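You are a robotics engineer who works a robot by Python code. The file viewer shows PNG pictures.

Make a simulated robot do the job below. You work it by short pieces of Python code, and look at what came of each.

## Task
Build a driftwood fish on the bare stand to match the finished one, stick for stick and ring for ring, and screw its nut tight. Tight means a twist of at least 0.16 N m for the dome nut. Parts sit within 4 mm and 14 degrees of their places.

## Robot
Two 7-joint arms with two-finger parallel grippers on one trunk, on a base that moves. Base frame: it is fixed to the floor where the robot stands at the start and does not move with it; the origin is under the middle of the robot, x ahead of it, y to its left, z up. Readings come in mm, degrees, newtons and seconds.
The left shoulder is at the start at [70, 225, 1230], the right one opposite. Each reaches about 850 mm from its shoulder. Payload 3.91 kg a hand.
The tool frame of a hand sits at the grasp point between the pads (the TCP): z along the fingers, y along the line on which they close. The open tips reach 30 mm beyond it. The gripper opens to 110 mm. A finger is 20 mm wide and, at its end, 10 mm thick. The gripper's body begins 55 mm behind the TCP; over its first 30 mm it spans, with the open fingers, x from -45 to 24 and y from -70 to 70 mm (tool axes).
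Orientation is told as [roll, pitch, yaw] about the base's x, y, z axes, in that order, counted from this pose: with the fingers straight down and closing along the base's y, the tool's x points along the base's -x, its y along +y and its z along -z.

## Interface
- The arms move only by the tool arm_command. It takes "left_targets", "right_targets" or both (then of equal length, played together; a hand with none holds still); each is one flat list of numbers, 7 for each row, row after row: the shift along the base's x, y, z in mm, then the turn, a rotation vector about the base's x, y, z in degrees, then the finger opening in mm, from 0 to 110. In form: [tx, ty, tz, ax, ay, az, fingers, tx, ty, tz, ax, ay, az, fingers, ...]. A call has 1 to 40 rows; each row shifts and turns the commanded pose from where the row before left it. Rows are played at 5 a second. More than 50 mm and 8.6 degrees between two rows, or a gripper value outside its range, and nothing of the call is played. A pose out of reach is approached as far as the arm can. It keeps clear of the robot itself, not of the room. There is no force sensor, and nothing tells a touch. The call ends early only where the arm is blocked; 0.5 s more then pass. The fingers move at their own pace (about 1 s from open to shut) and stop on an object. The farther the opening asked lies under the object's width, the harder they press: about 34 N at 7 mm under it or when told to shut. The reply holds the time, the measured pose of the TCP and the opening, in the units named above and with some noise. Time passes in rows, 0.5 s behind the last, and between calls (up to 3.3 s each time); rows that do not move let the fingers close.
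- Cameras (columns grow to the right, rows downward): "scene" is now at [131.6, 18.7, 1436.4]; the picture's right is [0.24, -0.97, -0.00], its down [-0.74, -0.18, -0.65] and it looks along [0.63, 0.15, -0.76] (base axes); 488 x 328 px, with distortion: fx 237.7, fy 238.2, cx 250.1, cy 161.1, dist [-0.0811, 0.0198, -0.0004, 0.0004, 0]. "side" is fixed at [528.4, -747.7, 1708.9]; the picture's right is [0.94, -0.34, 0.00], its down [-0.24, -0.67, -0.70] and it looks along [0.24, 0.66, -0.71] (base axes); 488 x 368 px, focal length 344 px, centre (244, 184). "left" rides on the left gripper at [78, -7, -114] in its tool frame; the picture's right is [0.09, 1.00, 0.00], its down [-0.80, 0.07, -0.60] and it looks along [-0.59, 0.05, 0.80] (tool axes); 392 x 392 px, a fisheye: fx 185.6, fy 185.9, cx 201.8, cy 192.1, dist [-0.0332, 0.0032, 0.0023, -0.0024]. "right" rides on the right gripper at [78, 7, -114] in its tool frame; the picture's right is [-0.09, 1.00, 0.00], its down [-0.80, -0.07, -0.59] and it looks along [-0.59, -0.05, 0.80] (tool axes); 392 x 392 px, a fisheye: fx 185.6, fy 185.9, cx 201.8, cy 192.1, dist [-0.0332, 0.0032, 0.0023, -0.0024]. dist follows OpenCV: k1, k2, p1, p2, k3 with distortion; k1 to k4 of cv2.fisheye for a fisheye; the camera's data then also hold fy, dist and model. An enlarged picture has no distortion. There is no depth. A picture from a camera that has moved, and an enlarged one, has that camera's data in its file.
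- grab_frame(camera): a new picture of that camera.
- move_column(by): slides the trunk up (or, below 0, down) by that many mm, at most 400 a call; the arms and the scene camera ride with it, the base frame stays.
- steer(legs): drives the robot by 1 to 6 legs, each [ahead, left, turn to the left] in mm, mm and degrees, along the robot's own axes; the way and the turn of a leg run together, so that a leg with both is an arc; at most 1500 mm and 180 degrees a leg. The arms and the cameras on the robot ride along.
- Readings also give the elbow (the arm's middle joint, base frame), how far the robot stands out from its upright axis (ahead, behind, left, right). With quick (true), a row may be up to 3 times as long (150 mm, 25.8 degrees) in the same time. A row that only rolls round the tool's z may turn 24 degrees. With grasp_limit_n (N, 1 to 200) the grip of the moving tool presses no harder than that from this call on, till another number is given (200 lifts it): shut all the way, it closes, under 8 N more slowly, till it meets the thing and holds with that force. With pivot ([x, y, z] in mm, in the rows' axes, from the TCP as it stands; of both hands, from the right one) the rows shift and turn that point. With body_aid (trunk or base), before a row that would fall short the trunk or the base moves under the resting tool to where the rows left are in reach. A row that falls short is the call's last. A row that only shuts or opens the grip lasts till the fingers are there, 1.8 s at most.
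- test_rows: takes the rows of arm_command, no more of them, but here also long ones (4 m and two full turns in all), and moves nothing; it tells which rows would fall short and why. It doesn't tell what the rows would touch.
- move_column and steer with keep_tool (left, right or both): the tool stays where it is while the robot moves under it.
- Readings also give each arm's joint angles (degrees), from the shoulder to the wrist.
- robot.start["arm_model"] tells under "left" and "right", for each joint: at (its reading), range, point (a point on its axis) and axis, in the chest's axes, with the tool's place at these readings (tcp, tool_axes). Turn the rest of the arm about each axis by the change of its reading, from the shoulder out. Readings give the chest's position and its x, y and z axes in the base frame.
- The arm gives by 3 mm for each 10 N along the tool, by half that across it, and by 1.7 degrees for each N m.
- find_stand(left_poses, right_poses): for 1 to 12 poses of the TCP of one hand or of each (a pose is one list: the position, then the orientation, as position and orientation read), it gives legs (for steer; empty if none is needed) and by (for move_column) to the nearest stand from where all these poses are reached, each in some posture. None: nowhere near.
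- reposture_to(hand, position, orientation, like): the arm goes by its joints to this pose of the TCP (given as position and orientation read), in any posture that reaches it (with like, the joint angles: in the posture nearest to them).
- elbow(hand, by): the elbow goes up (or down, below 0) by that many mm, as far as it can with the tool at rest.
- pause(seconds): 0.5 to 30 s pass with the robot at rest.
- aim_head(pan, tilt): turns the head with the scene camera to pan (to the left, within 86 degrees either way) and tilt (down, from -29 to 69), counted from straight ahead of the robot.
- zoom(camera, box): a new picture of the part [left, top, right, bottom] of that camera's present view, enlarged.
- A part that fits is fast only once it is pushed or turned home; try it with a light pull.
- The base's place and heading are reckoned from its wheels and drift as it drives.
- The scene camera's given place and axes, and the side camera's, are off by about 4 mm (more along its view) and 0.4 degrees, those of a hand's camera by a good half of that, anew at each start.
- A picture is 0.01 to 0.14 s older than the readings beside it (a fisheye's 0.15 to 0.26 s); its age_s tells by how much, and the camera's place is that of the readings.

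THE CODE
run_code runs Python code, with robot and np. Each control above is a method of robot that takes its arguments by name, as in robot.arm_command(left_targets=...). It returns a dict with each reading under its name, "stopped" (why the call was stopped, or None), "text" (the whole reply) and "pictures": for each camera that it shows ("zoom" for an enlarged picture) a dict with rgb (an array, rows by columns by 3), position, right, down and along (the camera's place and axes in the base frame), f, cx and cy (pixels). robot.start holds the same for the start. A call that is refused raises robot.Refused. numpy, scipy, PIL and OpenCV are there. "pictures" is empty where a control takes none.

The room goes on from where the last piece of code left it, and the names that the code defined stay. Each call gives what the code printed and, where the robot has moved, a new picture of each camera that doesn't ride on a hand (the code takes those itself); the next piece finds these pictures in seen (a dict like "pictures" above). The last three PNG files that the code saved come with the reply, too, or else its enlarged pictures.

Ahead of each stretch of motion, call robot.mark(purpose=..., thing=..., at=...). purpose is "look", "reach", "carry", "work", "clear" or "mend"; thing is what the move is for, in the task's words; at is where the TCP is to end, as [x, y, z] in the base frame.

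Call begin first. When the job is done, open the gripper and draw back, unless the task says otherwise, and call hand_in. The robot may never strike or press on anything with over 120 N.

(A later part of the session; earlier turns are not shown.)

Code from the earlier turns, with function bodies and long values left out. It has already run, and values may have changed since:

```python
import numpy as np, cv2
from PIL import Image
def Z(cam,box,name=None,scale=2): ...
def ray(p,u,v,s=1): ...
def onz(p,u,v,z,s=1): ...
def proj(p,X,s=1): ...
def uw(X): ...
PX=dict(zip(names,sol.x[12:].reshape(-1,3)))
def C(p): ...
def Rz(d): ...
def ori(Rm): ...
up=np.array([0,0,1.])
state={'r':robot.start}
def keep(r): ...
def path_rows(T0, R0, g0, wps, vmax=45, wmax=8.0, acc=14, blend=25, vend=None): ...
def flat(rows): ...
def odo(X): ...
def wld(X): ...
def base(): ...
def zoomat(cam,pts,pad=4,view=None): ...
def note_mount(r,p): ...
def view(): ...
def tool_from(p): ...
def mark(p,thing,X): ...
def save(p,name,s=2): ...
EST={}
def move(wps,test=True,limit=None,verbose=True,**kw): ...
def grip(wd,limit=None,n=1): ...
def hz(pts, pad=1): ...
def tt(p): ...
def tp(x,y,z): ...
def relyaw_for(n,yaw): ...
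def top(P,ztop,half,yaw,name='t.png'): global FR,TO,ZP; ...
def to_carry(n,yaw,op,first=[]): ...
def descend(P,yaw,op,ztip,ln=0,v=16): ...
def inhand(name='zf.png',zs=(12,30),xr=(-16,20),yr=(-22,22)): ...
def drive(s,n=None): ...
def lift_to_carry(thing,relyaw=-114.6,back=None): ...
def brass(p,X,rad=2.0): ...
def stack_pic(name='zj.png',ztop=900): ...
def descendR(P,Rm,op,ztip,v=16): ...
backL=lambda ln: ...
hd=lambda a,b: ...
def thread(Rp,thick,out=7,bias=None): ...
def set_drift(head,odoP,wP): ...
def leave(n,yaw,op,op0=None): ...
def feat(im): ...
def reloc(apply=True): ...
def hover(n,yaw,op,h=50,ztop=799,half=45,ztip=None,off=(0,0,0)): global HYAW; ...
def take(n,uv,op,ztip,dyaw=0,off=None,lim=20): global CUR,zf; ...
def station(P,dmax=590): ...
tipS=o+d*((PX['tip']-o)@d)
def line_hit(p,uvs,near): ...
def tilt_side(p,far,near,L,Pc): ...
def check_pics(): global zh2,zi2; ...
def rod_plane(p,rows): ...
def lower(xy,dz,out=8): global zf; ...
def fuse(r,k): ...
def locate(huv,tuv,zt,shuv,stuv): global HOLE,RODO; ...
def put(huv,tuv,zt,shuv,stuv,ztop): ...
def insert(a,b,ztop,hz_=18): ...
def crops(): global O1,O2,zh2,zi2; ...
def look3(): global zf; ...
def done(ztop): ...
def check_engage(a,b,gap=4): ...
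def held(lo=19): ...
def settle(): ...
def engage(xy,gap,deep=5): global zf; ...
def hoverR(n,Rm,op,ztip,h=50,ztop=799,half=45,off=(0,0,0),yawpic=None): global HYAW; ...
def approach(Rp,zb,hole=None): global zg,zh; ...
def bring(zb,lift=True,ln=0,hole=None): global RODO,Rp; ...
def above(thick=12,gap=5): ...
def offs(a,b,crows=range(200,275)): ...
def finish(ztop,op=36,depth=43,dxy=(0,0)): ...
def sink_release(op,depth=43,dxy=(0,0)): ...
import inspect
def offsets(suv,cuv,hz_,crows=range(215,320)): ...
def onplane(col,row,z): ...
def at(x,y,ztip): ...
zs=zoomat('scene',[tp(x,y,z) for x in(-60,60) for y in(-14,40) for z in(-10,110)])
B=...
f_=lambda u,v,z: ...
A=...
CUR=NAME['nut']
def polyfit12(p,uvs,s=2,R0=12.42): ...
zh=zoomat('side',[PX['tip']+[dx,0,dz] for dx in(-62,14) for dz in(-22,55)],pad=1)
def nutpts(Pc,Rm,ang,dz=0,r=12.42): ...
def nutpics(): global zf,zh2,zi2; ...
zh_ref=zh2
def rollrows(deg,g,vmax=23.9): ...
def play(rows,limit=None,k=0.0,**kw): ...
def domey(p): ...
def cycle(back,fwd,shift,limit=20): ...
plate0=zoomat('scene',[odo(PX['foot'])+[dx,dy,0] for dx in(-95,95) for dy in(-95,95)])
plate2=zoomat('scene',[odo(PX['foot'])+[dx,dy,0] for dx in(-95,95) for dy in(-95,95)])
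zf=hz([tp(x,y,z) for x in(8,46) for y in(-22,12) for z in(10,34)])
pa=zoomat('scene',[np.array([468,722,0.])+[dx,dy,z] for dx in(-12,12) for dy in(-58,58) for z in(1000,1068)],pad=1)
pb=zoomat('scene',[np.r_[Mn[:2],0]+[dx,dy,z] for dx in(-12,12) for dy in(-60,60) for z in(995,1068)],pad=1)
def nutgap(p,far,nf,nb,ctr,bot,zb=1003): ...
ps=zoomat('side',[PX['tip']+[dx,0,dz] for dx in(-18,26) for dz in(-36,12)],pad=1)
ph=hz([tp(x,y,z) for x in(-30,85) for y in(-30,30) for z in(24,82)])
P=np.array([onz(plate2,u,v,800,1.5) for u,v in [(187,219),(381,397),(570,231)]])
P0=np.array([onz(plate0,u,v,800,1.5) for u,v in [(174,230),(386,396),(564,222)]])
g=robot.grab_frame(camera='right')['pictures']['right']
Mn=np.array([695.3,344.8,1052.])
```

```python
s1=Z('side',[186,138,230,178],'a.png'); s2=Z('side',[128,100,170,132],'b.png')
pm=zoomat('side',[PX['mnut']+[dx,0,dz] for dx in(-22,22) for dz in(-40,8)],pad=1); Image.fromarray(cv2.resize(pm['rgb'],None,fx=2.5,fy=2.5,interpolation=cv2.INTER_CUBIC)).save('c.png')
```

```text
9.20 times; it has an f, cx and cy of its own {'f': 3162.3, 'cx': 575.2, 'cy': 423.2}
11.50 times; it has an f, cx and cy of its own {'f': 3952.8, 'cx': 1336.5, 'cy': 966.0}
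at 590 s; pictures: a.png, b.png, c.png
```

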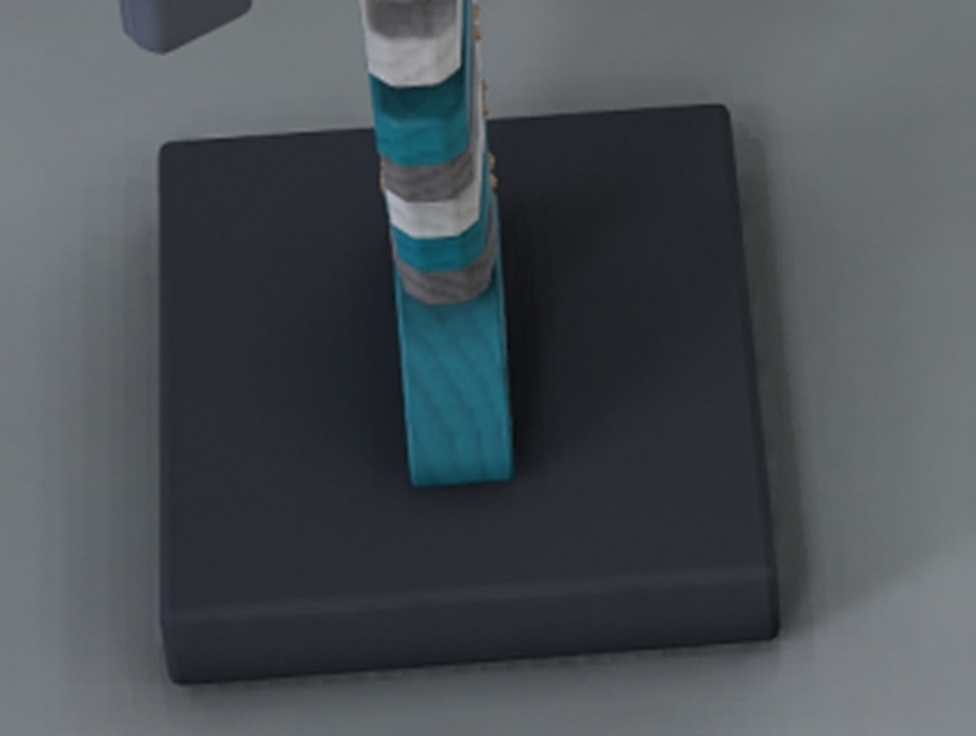

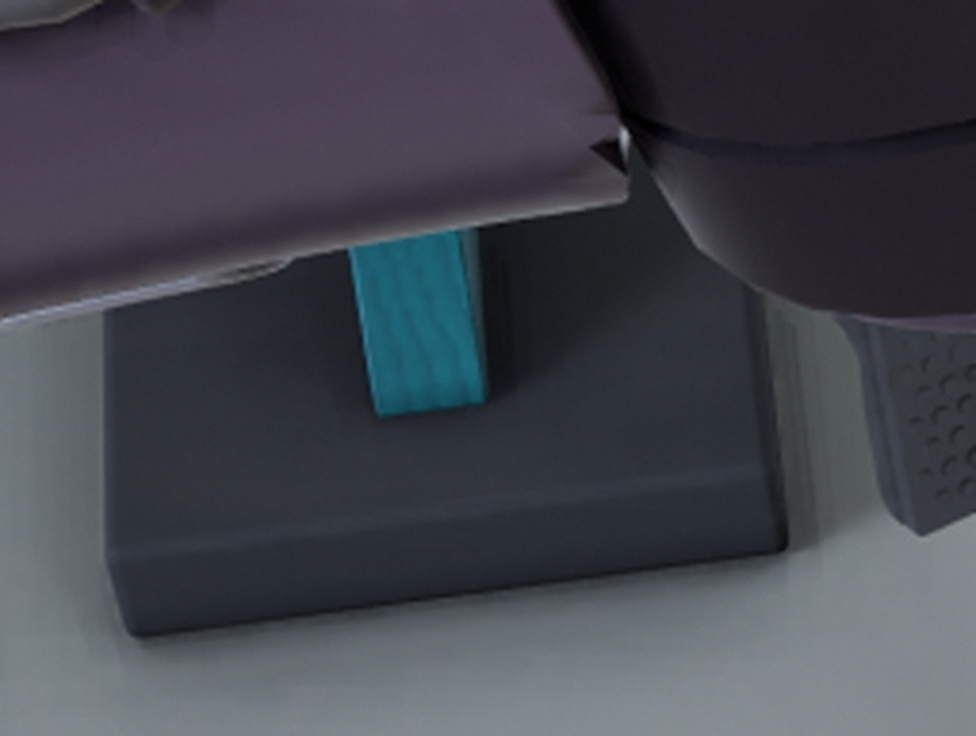

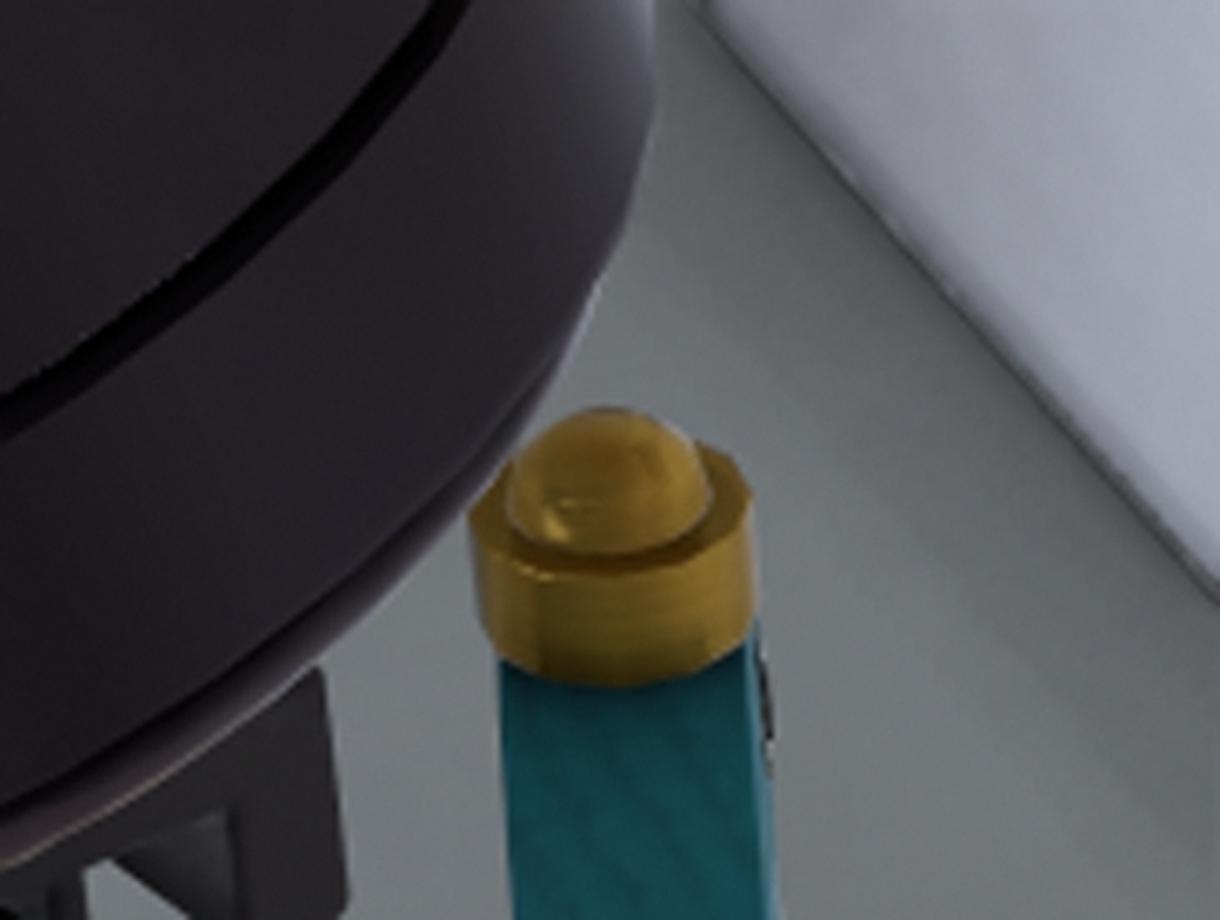

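```python
def nut_h(s,bl,br,pn_,ctr,zc=780.):
    A,B=onz(C(s),*bl,zc,2),onz(C(s),*br,zc,2); e=(B-A)/np.linalg.norm(B-A); M=(A+B)/2+80.5*np.array([-e[1],e[0],0])
    o,d=ray(C(pn_),*ctr,2.5); t=((M-o)[:2]@d[:2])/(d[:2]@d[:2]); P=o+t*d
    print('width',np.linalg.norm(B-A).round(1),'yaw',np.degrees(np.arctan2(e[1],e[0])).round(1),'M',M,'top face',P,'rel',P-M)
for zc in (778,782):
    nut_h(s1,(170,686),(779,637),pm,(611,503),zc); nut_h(s2,(130,638),(790,548),ps,(602,512),zc)
print(tipS)
```

```text
width 130.3 yaw -13.2 M [745.7 306.1 778. ] top face [ 746.2  306.  1056.7] rel [  0.5  -0.1 278.7]
width 129.8 yaw -6.3 M [565.7 712.5 778. ] top face [ 565.6  712.5 1057.1] rel [ -0.1   0.  279.1]
width 129.7 yaw -13.2 M [744.8 301.9 782. ] top face [ 745.3  301.8 1059.3] rel [  0.5  -0.1 277.3]
width 129.2 yaw -6.3 M [565.5 706.6 782. ] top face [ 565.4  706.6 1059.7] rel [ -0.1   0.  277.7]
[ 563.3  701.  1063.8]
at 590 s; pictures: none, as the robot has not moved
```

```python
def sideh(p,u,v,s,y=None):
    o,d=ray(C(p),u,v,s); P=o+d*((tipS[1] if y is None else y)-o[1])/d[1]; return (P-tipS).round(1)
print('tip in zh',proj(C(zh),tipS,2),sideh(zh,740,566,2),'hole',sideh(zh,757,656,2))
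print('ref: tip',proj(C(zh_ref),tipS,2),'dome',sideh(zh_ref,517,306,2),'face',sideh(zh_ref,521,371,2),'hole',sideh(zh_ref,562,558,2))
print('now: face',sideh(ps,602,512,2.5,tipS[1]-2.5),'dome',sideh(ps,595,427,2.5,tipS[1]-2.5))
save(zh,'a.png',2)
```

```text
tip in zh [740.3 567.6] [0.  0.  0.2] hole [ -0.6   0.  -12.4]
ref: tip [543.2 464.2] dome [ 1.4  0.  20.9] face [-0.   0.  12.5] hole [ -0.4   0.  -12.7]
now: face [ 1.9 -2.5 -0.5] dome [ 3.2 -2.5  8.4]
at 590 s; pictures: a.png
```

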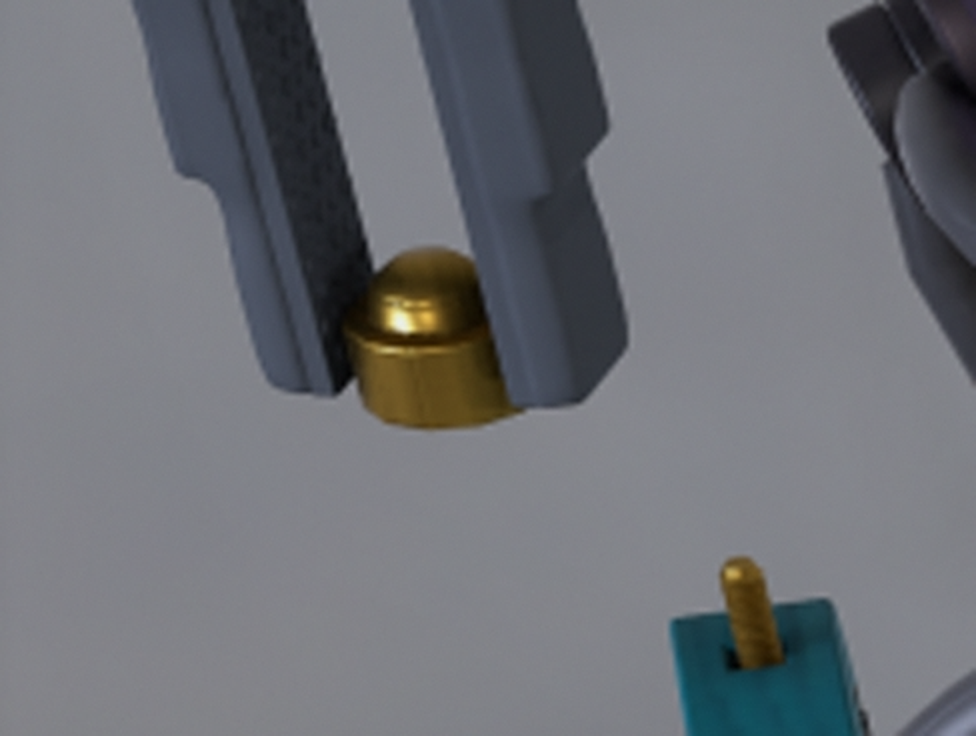

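```python
Pn=EST['m']+EST['R']@np.array([27.1,0,0]); Pn[2]=1081.0; dlt=Pn-EST['m']; print(Pn,dlt)
mark('reach',CUR,Pn)
rows=[[0,0,0,0,0,0,37]]+[list(dlt*f)+[0,0,0,37] for f in (0.15,0.3,0.3,0.18,0.07)]+rollrows(200,37)
r=play(rows); settle()
def nutz(name='b.png'):
    global zf
    EST['T_cmd']=EST['T'].copy(); T=EST['T'].copy(); EST['T']=EST['m'].copy()
    zf=hz([tp(x,y,z) for x in(-15,15) for y in(-17,17) for z in(14,34)]); EST['T']=T; save(zf,name); return zf
nutpics(); nutz()
```

```text
[ 469.6  723.5 1081. ] [  5.3 -26.6  -3.2]
t 594.4 off [-0.3 -1.2 -1.2] [-0.24, -0.23, 0.29] m [ 471.1  722.2 1079.2] grip 36.9 j [118, 49, -125, 82, -79, 20, 34]
settled by [-0.  -0.1  0. ]
at 595 s; pictures: scene, side, a.png, b.png
```

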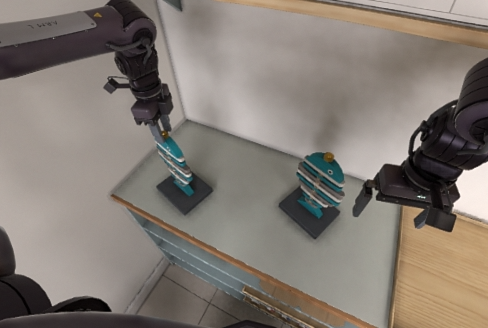

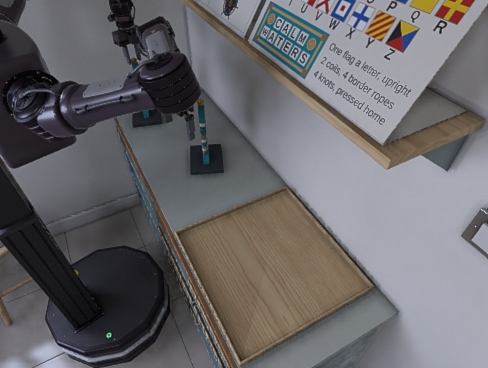

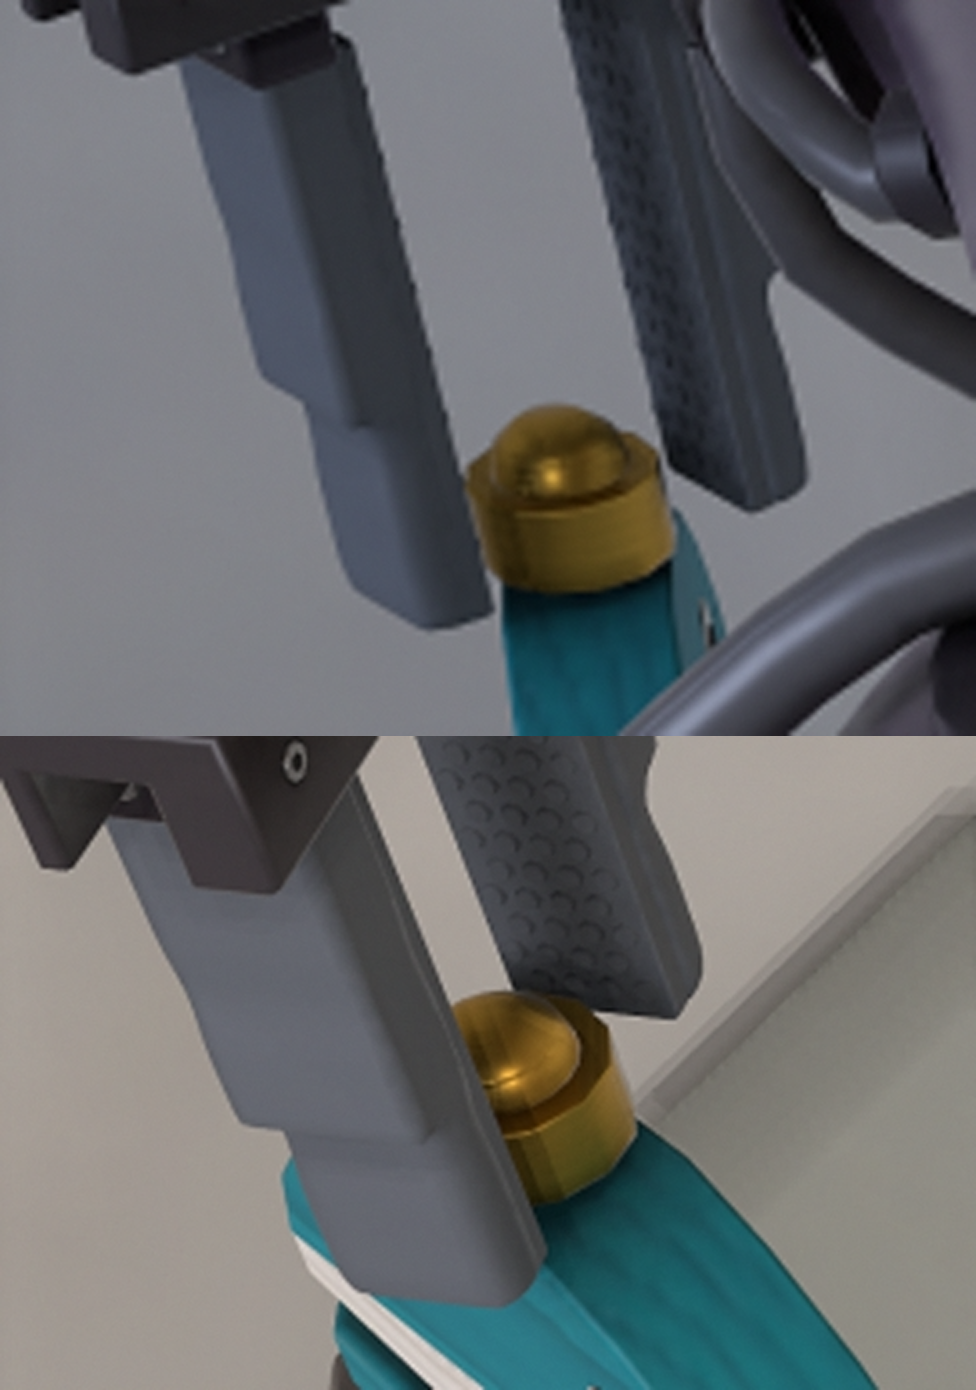

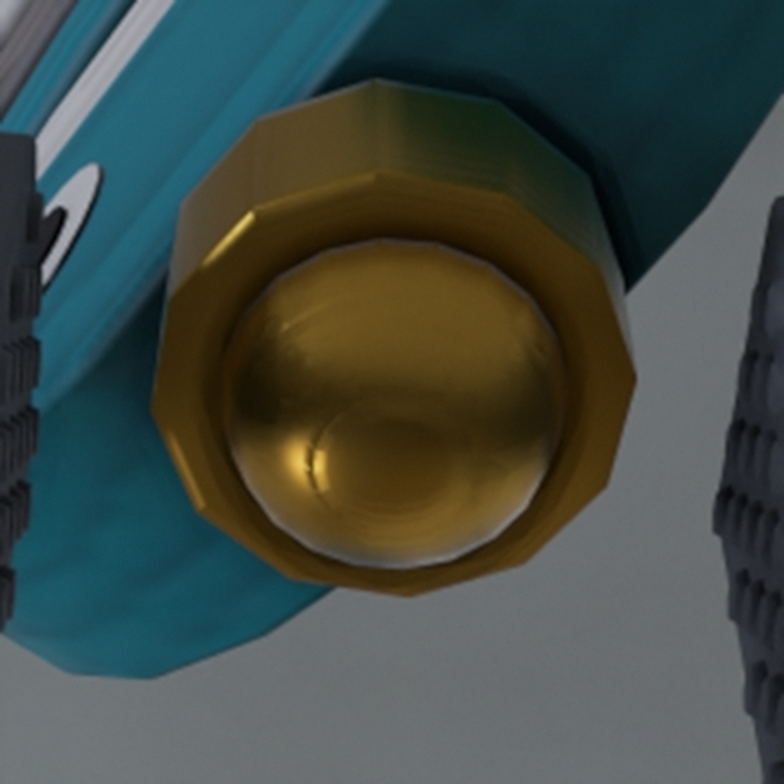

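```python
c,z,ang=polyfit12(zf,[(378,172),(501,191),(597,266),(637,376),(609,488),(524,567),(409,597),(292,579),(200,511),(151,409),(168,298),(253,210)]); print(c,z,ang, ori(EST['R']))
```

```text
at z=20 [ 1.8 -0.1] 12.43
[ 1.9 -0.1] 19.844691079382585 -9.355223975055129 [  0.   -0.1 -58.7]
at 595 s; pictures: none, as the robot has not moved
```

```python
sh=EST['R']@np.array([1.8,0,0])+1.4*up
mark('work',CUR,EST['m']+sh)
r=play([list(sh)+[0,0,5,37],[0,0,0,0,0,0,0]],25); settle()
def bg():
    g=robot.zoom(camera='left',box=[120,40,280,150])['pictures']['zoom']; return g
def fullpic(): return robot.grab_frame(camera='left')['pictures']['left']
F0=fullpic(); save(F0,'a.png'); nutz(); print(state['r']['left_orientation'],state['r']['left_joint angles'],state['r']['left_gripper_width'])
```

```text
t 596.3 off [ 0.4 -1.1 -0.1] [-0.14, 0.13, -0.08] m [ 470.8  723.6 1081.4] grip 24.3 j [118, 49, -124, 82, -80, 19, 38]
settled by [-0. -0.  0.]
[-0.2, -0.1, -53.7] [118.1, 49.3, -124.3, 82.1, -80.2, 19.3, 37.8] 23.8
at 597 s; pictures: scene, side, a.png, b.png
```

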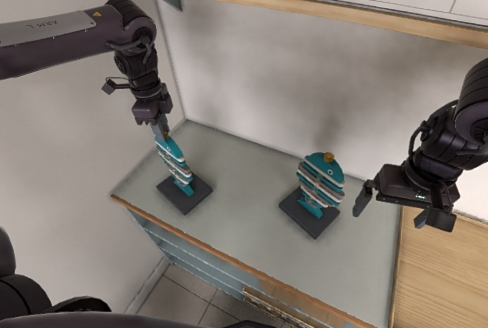

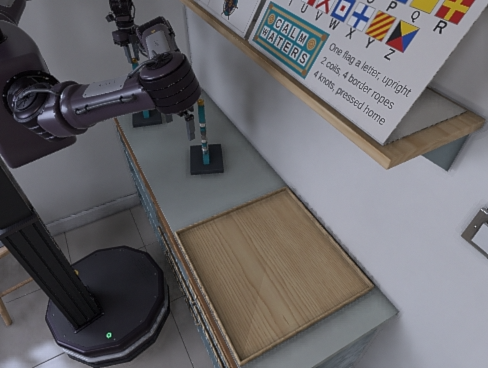

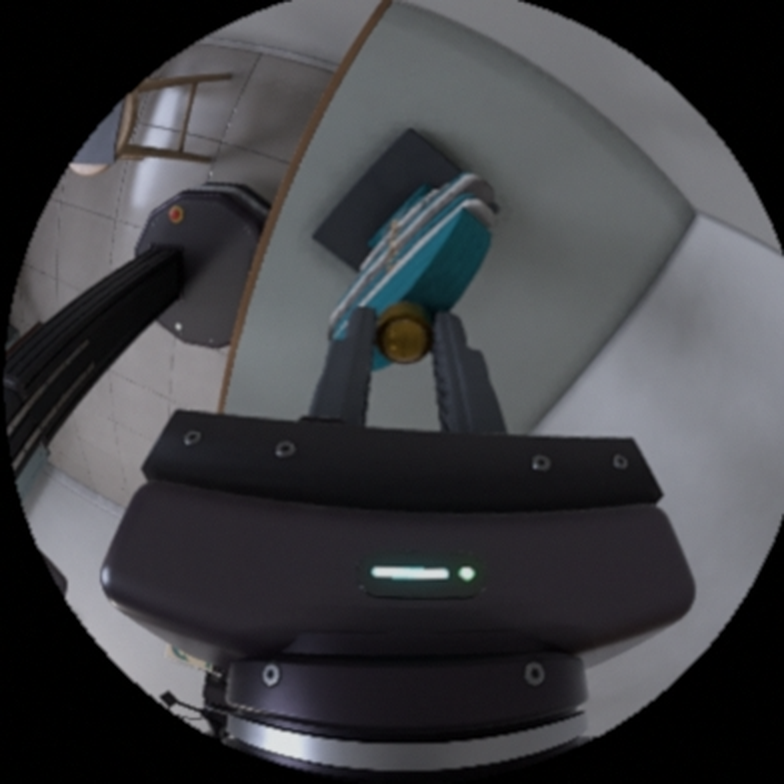

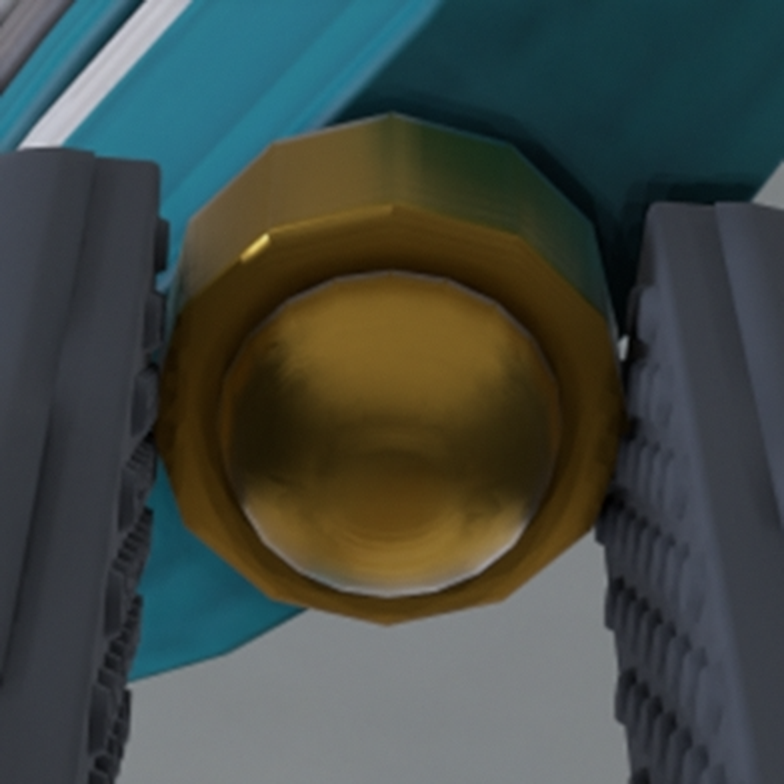

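```python
def nutang(p):
    # turn of the twelve-sided top face in the tool's frame, by edge matching
    t=tt(p); g=cv2.GaussianBlur(p['rgb'].astype(np.float32),(0,0),0.8); best=None
    from scipy.ndimage import map_coordinates as mc
    from scipy.optimize import minimize
    gm=np.sqrt(sum(cv2.Sobel(g[...,k],cv2.CV_32F,1,0)**2+cv2.Sobel(g[...,k],cv2.CV_32F,0,1)**2 for k in range(3))); gm=np.minimum(gm,60)
    A=np.array([t['right'],t['down'],t['along']]); o=np.array(t['position'])
    def sc(x):
        a=np.radians(x[3]+30*np.arange(13)); V=np.c_[x[0]+12.42*np.cos(a),x[1]+12.42*np.sin(a),np.full(13,x[2])]
        P=np.vstack([V[:-1]*(1-s)+V[1:]*s for s in np.linspace(0,0.9,10)]); P=P[abs(P[:,1]-x[1])<11]
        Q=(P-o)@A.T; u=t['cx']+t['f']*Q[:,0]/Q[:,2]-.5; v=t['cy']+t['f']*Q[:,1]/Q[:,2]-.5
        return -mc(gm,[v,u],order=1).mean()
    for x0 in np.arange(-4,4.1,0.5):
        for z in (19,20,21,22,23,24):
            for a in range(-15,15,5):
                s=sc([x0-0.55*(z-21),0,z,a])
                if best is None or s<best[0]: best=(s,[x0-0.55*(z-21),0,z,a])
    m=minimize(sc,best[1],method='Nelder-Mead',options=dict(initial_simplex=np.array(best[1])+np.vstack([np.zeros(4),np.diag([.3,.3,.5,2])])))
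    return m.x.round(2).tolist(),round(-m.fun,1)
print(nutang(zf))
def platepose(name=None):
    p=zoomat('scene',[odo(PX['foot'])+[dx,dy,0] for dx in(-95,95) for dy in(-95,95)])
    im=p['rgb'].astype(np.float32); m=(im.mean(2)<85)&(abs(im[...,1]-im[...,0])<14)
    m=cv2.morphologyEx(m.astype(np.uint8),cv2.MORPH_OPEN,np.ones((3,3))); n,lab,st_,_=cv2.connectedComponentsWithStats(m); k=1+np.argmax(st_[1:,4]); m=lab==k
    g=im.mean(2); E=[]
    for xs in (range(140,240),range(275,365)):
        pts=[]
        for x in xs:
            y=np.where(m[:,x])[0].max(); col=g[y-3:y+6,x]; th=(col[:2].mean()+col[-2:].mean())/2; j=np.argmax(col>th)
            pts.append(onz(p,x+.5,y-3+j-(col[j]-th)/(col[j]-col[j-1])+.5,781,1)[:2])
        E.append(np.array(pts))
    a=np.polyfit(E[0][:,1],E[0][:,0],1); b=np.polyfit(E[1][:,0],E[1][:,1],1)
    if name: save(p,name)
    return np.round([90-np.degrees(np.arctan(a[0])),np.degrees(np.arctan(b[0])),np.polyval(a,725),np.polyval(b,468)],2).tolist()
print(platepose())
r=play([[0,0,0,0,0,a,0] for a in (-3,-4.5,-4.5,-3)]); settle()
F1=fullpic(); nutz(); print(nutang(zf),platepose('a.png'),state['r']['left_orientation'],state['r']['left_joint angles'],state['r']['left_gripper_width'])
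```

```text
([0.43, -0.24, 21.26, -2.33], np.float64(56.0))
[91.51, -0.47, 400.02, 641.78]
t 598.2 off [-0.5 -0.9  0.7] [-0.1, 0.15, -0.16] m [ 470.   723.5 1082.2] grip 22.7 j [120, 49, -127, 83, -79, 21, 24]
settled by [ 0.  0. -0.]
([0.82, -0.18, 20.58, 9.91], np.float64(53.2)) [92.21, -0.49, 399.81, 641.75] [-0.2, -0.1, -68.8] [119.8, 48.6, -127.1, 82.6, -78.6, 20.8, 23.5] 22.7
at 599 s; pictures: scene, side, b.png, a.png
```

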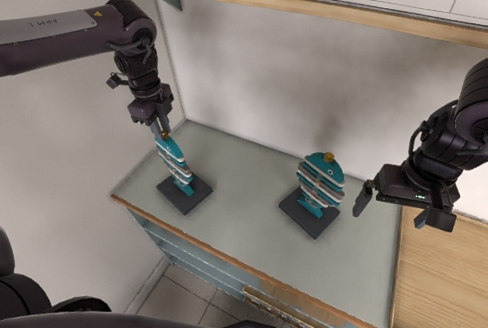

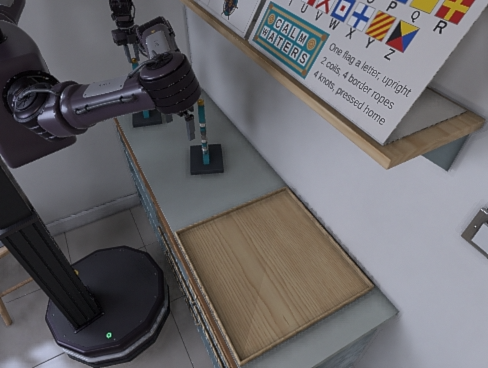

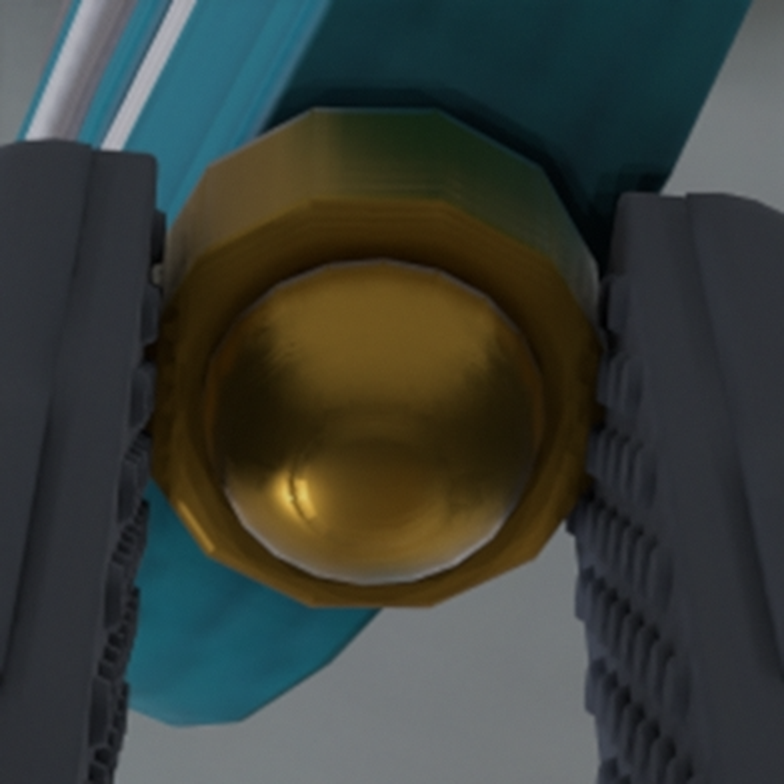

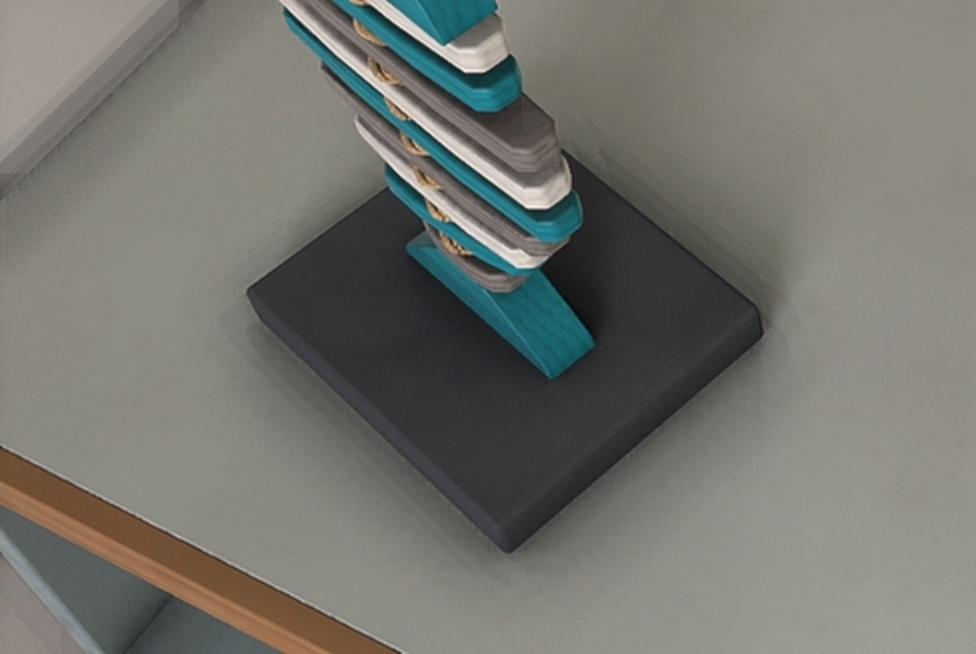

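```python
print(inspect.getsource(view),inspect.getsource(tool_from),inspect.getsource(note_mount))
def yaws(n=8):
    out=[]
    for i in range(n):
        g=robot.grab_frame(camera='left'); p=g['pictures']['left']; T,R_=tool_from(p); out.append(ori(R_)[2])
    return np.array(out),g
y,g=yaws(8); print(np.round(y,3).tolist()); print(g['text'])
```

```text
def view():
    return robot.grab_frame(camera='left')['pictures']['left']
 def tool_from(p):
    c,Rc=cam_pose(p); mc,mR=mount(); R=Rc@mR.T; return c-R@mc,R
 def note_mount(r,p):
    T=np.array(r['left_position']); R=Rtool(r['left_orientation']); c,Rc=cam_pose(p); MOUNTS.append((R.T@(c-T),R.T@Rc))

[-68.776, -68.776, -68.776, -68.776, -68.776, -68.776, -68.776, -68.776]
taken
at 599 s; pictures: none, as the robot has not moved
```

```python
np.set_printoptions(precision=2,suppress=True)
def yawm():
    p=view(); T,R_=tool_from(p); r=state['r']; return ori(R_)[2],r['left_orientation'][2],r['left_joint angles'][6],r['left_gripper_width']
def sample(n=3):
    o=[]
    for i in range(n): keep(robot.pause(seconds=0.5)); o.append(yawm())
    o=np.array(o); print(o.tolist() if False else np.round(o,3).tolist()); return o.mean(0)
print(sample(4), 'cmd',ori(EST['R']))
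```

```text
[[-68.774, -68.8, 23.5, 22.7], [-68.775, -68.8, 23.5, 22.7], [-68.77, -68.8, 23.5, 22.7], [-68.77, -68.8, 23.5, 22.7]]
[-68.77 -68.8   23.5   22.7 ] cmd [ -0.04  -0.06 -68.7 ]
at 601 s; pictures: scene, side
```

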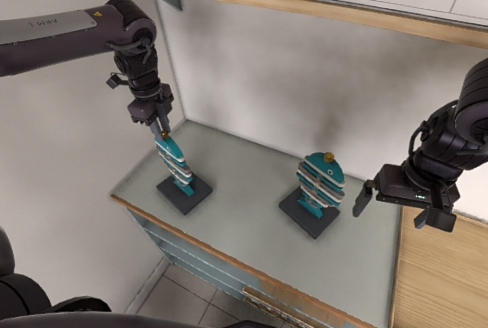

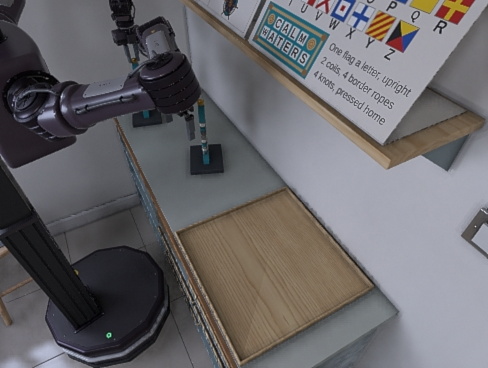

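```python
def status():
    nutz(); y=yawm(); print('lag',round(y[0]-ori(EST['R'])[2],3),'yaw',round(y[0],3),'width',y[3],'nut',nutang(zf),'plate',platepose(),'off',EST['m']-EST['T'])
status()
r=play([[0,0,0,0,0,0,0]]*2+[[0,0,0,0,0,a,0] for a in (-1.5,-2.5,-2.5,-1.5)],200); settle(); status()
```

```text
lag -0.07 yaw -68.77 width 22.7 nut ([0.81, -0.18, 20.6, 9.9], np.float64(52.1)) plate [92.35, -0.32, 400.06, 641.8] off [-0.4  -0.73  0.57]
t 602.2 off [ 0.19  0.11 -0.11] [-0.11, -0.05, 1.02] m [ 470.56  724.35 1081.52] grip 22.5 j [120, 49, -128, 83, -78, 21, 17]
settled by [-0.01 -0.03  0.01]
lag 0.726 yaw -75.793 width 22.5 nut ([0.18, -0.24, 20.03, 2.9], np.float64(54.4)) plate [91.32, -0.67, 400.28, 641.75] off [ 0.14  0.06 -0.09]
at 603 s; pictures: scene, side, b.png
```

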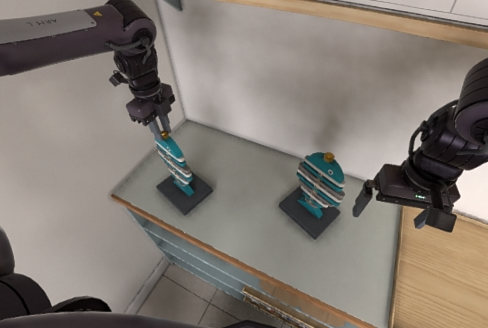

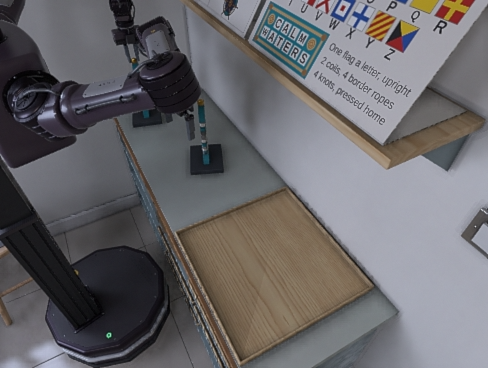

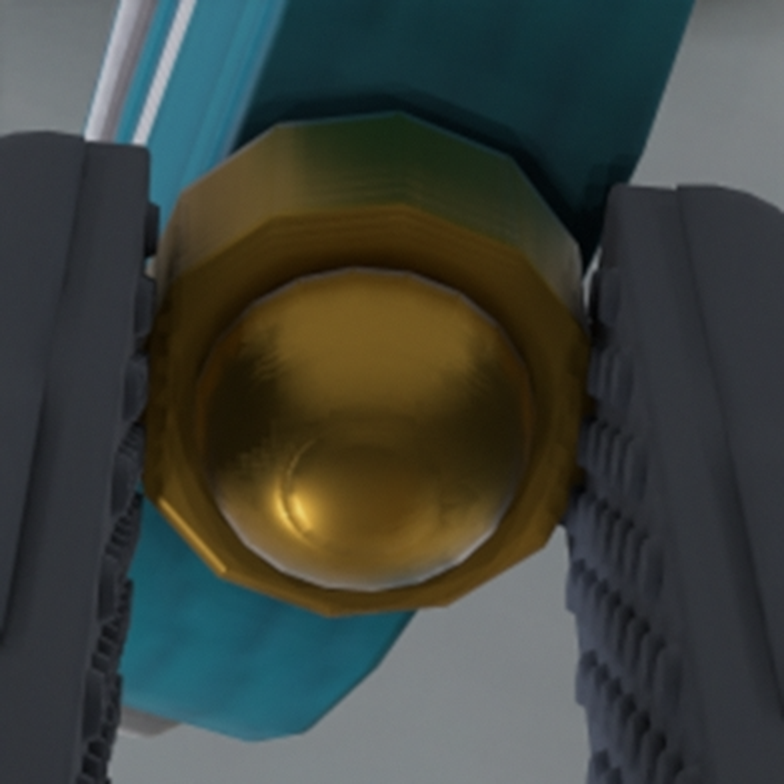

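```python
y0=yawm()[0]; mark('clear',CUR,EST['m']+[0,0,70])
r=play([[0,0,0,0,0,0,38]]); settle(); status(); y1=yawm()[0]; print('sprang',round(y0-y1,3),'deg ->',round((y0-y1)/1.7,3),'N m')
```

```text
t 603.8 off [ 0.26 -0.39  1.01] [-0.25, -0.12, -0.38] m [ 470.67  723.87 1082.62] grip 37.5 j [120, 48, -128, 82, -78, 21, 15]
settled by [-0.32 -0.09  0.09]
lag -0.315 yaw -76.911 width 37.5 nut ([-0.2, -0.14, 22.2, 3.46], np.float64(53.7)) plate [90.87, -0.67, 400.71, 641.84] off [-0.05 -0.39  0.88]
sprang 1.118 deg -> 0.658 N m
at 604 s; pictures: scene, side, b.png
```

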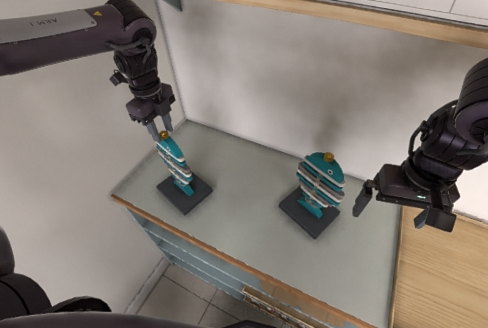

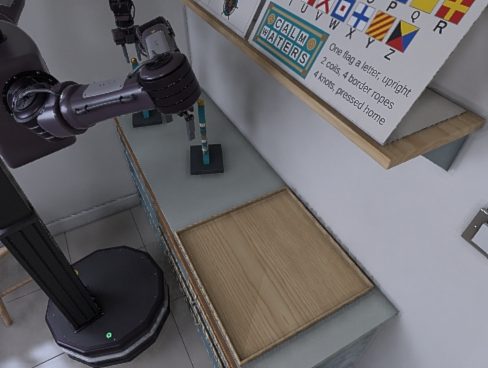

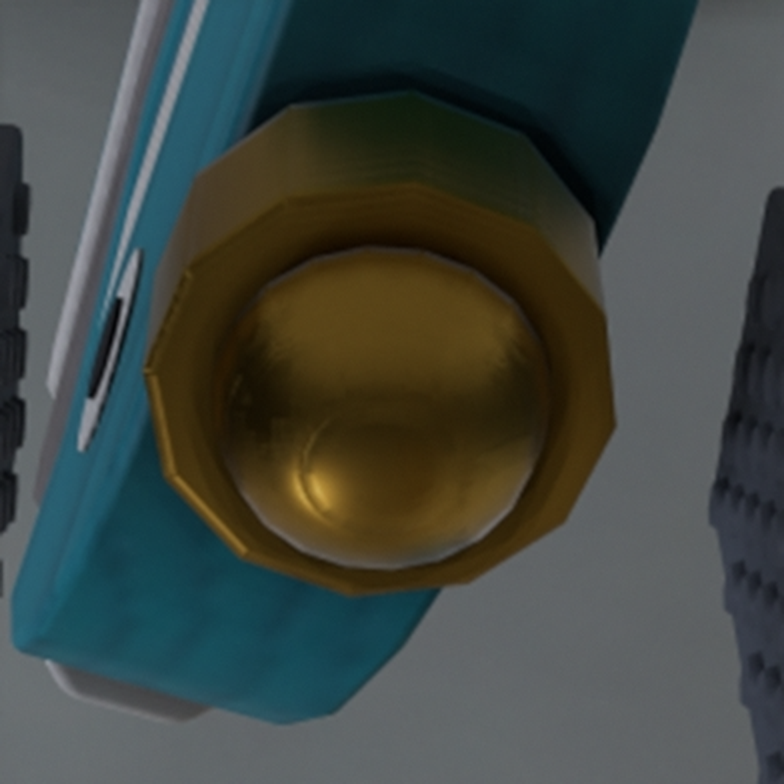

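```python
T=EST['T']+45*up; b=base(); Tc=np.r_[b[:2],0]+Rz(b[2])@np.array([290,380,1135]); print(uw(wld(Tc)))
mark('clear',CUR,Tc)
move([(T,EST['R'],38,30),(Tc,EST['R'],60)],blend=14); settle()
A=zoomat('scene',[np.array([469,723,0.])+[dx,dy,z] for dx in(-25,25) for dy in(-80,80) for z in(800,1072)],pad=1); save(A,'a.png')
B=zoomat('scene',[np.array([695,345,0.])+[dx,dy,z] for dx in(-25,25) for dy in(-80,80) for z in(800,1072)],pad=1); save(B,'b.png')
F=fullpic(); save(F,'c.png')
```

```text
[ 417.5  576.5 1135. ]
NOT MOVED left hand would fall short: row 6, 7, 8, 9, 10 (row 6: joint 3, 5 at its end (1 is at the shoulder); short by 24.0 mm and 0.0 degrees; another posture of the arm reaches the last pose; with body_aid the robot looks for a place from which the rows are in reach)
Traceback (most recent call last):
  File "code196", line 3, in <module>
    move([(T,EST['R'],38,30),(Tc,EST['R'],60)],blend=14); settle()
    ~~~~^^^^^^^^^^^^^^^^^^^^^^^^^^^^^^^^^^^^^^^^^^^^^^^^
  File "code40", line 19, in move
    if 'every row' not in t: print('NOT MOVED',t); raise RuntimeError('reach')
                                                   ^^^^^^^^^^^^^^^^^^^^^^^^^^^
RuntimeError: reach
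at 604 s; pictures: scene, side
```

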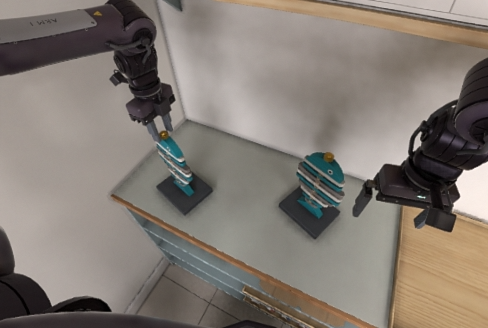

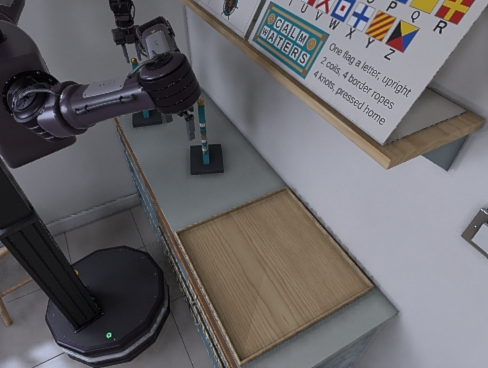

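```python
T=EST['T']+38*up
for rel in ([310,390,1085],[330,400,1090],[350,380,1095],[370,225,1100]):
    Tc=np.r_[b[:2],0]+Rz(b[2])@np.array(rel); wps=[(T,EST['R'],38,30),(Tc,EST['R'],60)]
    t=robot.test_rows(left_targets=flat(path_rows(EST['T'],EST['R'],None,wps,blend=10)))['text']; print(rel,uw(wld(Tc)),t[:90])
    if 'every row' in t: break
mark('clear',CUR,Tc)
move(wps,blend=10); settle()
A=zoomat('scene',[np.array([469,723,0.])+[dx,dy,z] for dx in(-25,25) for dy in(-80,80) for z in(800,1072)],pad=1); save(A,'a.png')
B=zoomat('scene',[np.array([695,345,0.])+[dx,dy,z] for dx in(-25,25) for dy in(-80,80) for z in(800,1072)],pad=1); save(B,'b.png')
F=fullpic(); save(F,'c.png')
```

```text
[310, 390, 1085] [ 434.81  590.65 1085.  ] left hand would fall short: row 6, 7, 8, 9 (row 6: joint 3, 5 at its end (1 is at the shou
[330, 400, 1090] [ 452.12  604.81 1090.  ] left hand would fall short: row 6, 7, 8, 9 (row 6: joint 3, 5 at its end (1 is at the shou
[350, 380, 1095] [ 476.03  589.69 1095.  ] left hand would fall short: row 7, 8, 9 (row 7: joint 3, 5 at its end (1 is at the shoulde
[370, 225, 1100] [ 529.62  442.88 1100.  ] every row is in reach
9 rows t 606.6 at [ 376.97  529.16 1099.9 ] off [-0.97 -1.59 -0.33] [0.01, 0.06, -0.06] grip 59.6 j [135, 57, -125, 132, -78, 19, 55] elb [ 315.  640. 1415.]
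settled by [0.01 0.18 0.12]
at 607 s; pictures: scene, side, a.png, b.png, c.png
```

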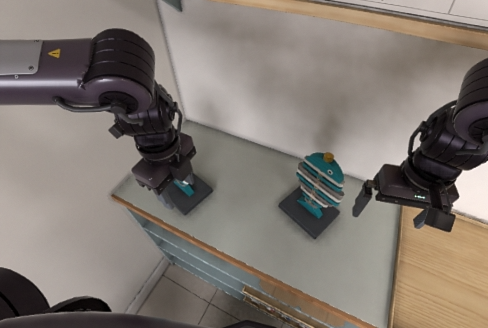

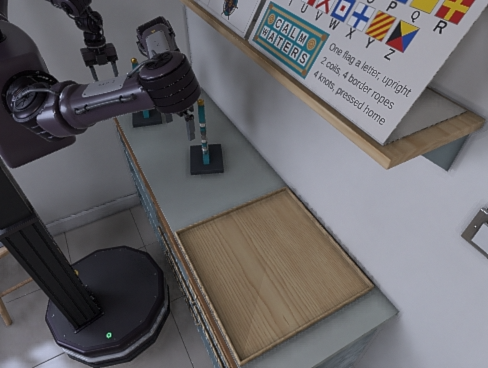

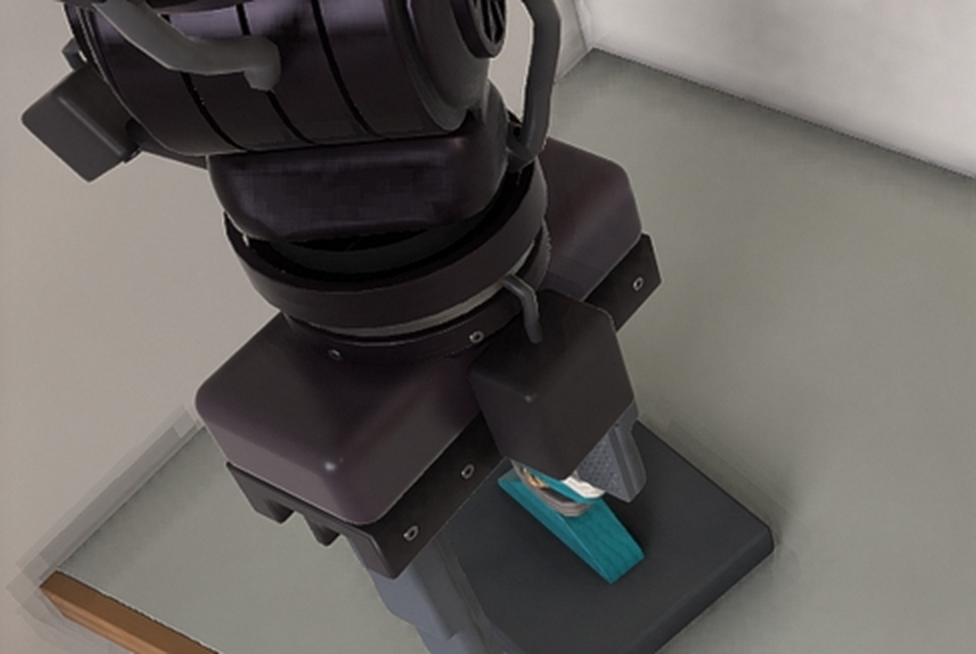

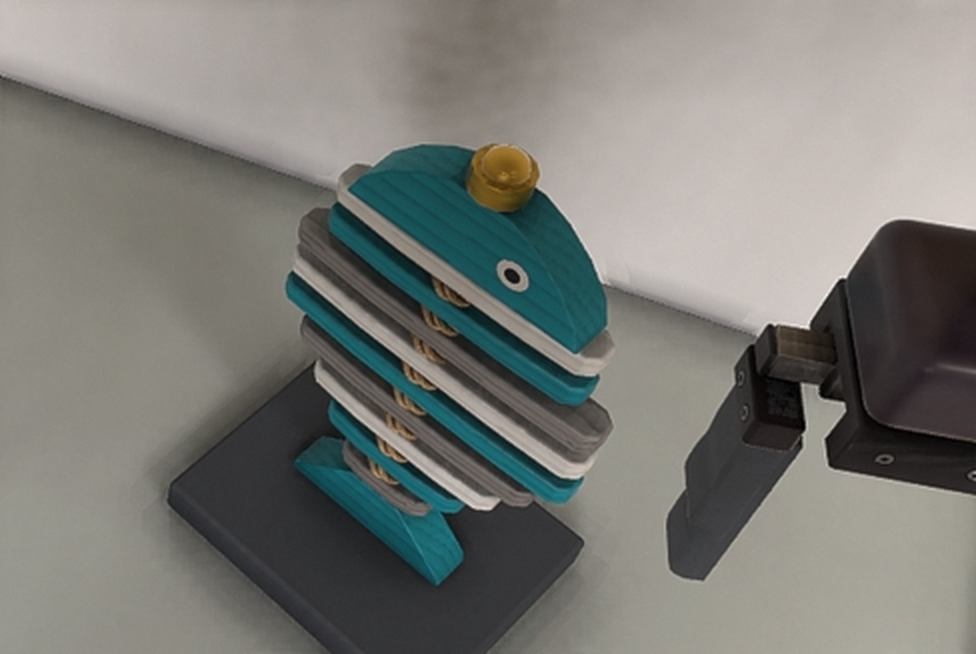

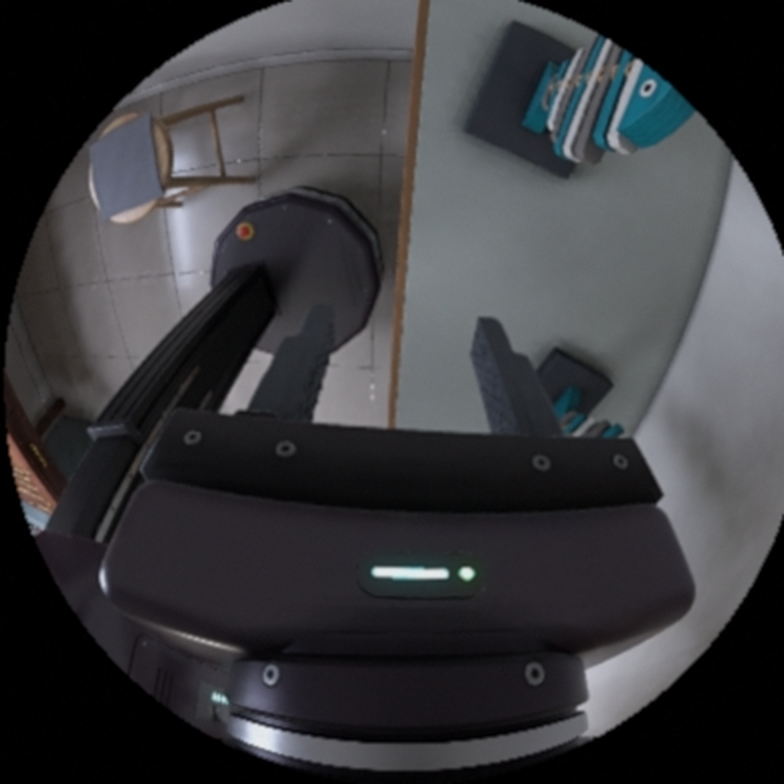

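```python
h=Z('left',[232,0,352,110],'a.png')
ps2=zoomat('side',[PX['tip']+[dx,0,dz] for dx in(-18,26) for dz in(-36,12)],pad=1); Image.fromarray(cv2.resize(ps2['rgb'],None,fx=2.5,fy=2.5,interpolation=cv2.INTER_CUBIC)).save('b.png')
Z('right',[320,110,392,200],'c.png')
```

```text
1.07 times; it has an f, cx and cy of its own {'f': 199.3, 'cx': -35.6, 'cy': 427.2}
0.95 times; it has an f, cx and cy of its own {'f': 176.6, 'cx': 13.0, 'cy': 378.6}
at 607 s; pictures: a.png, b.png, c.png
```

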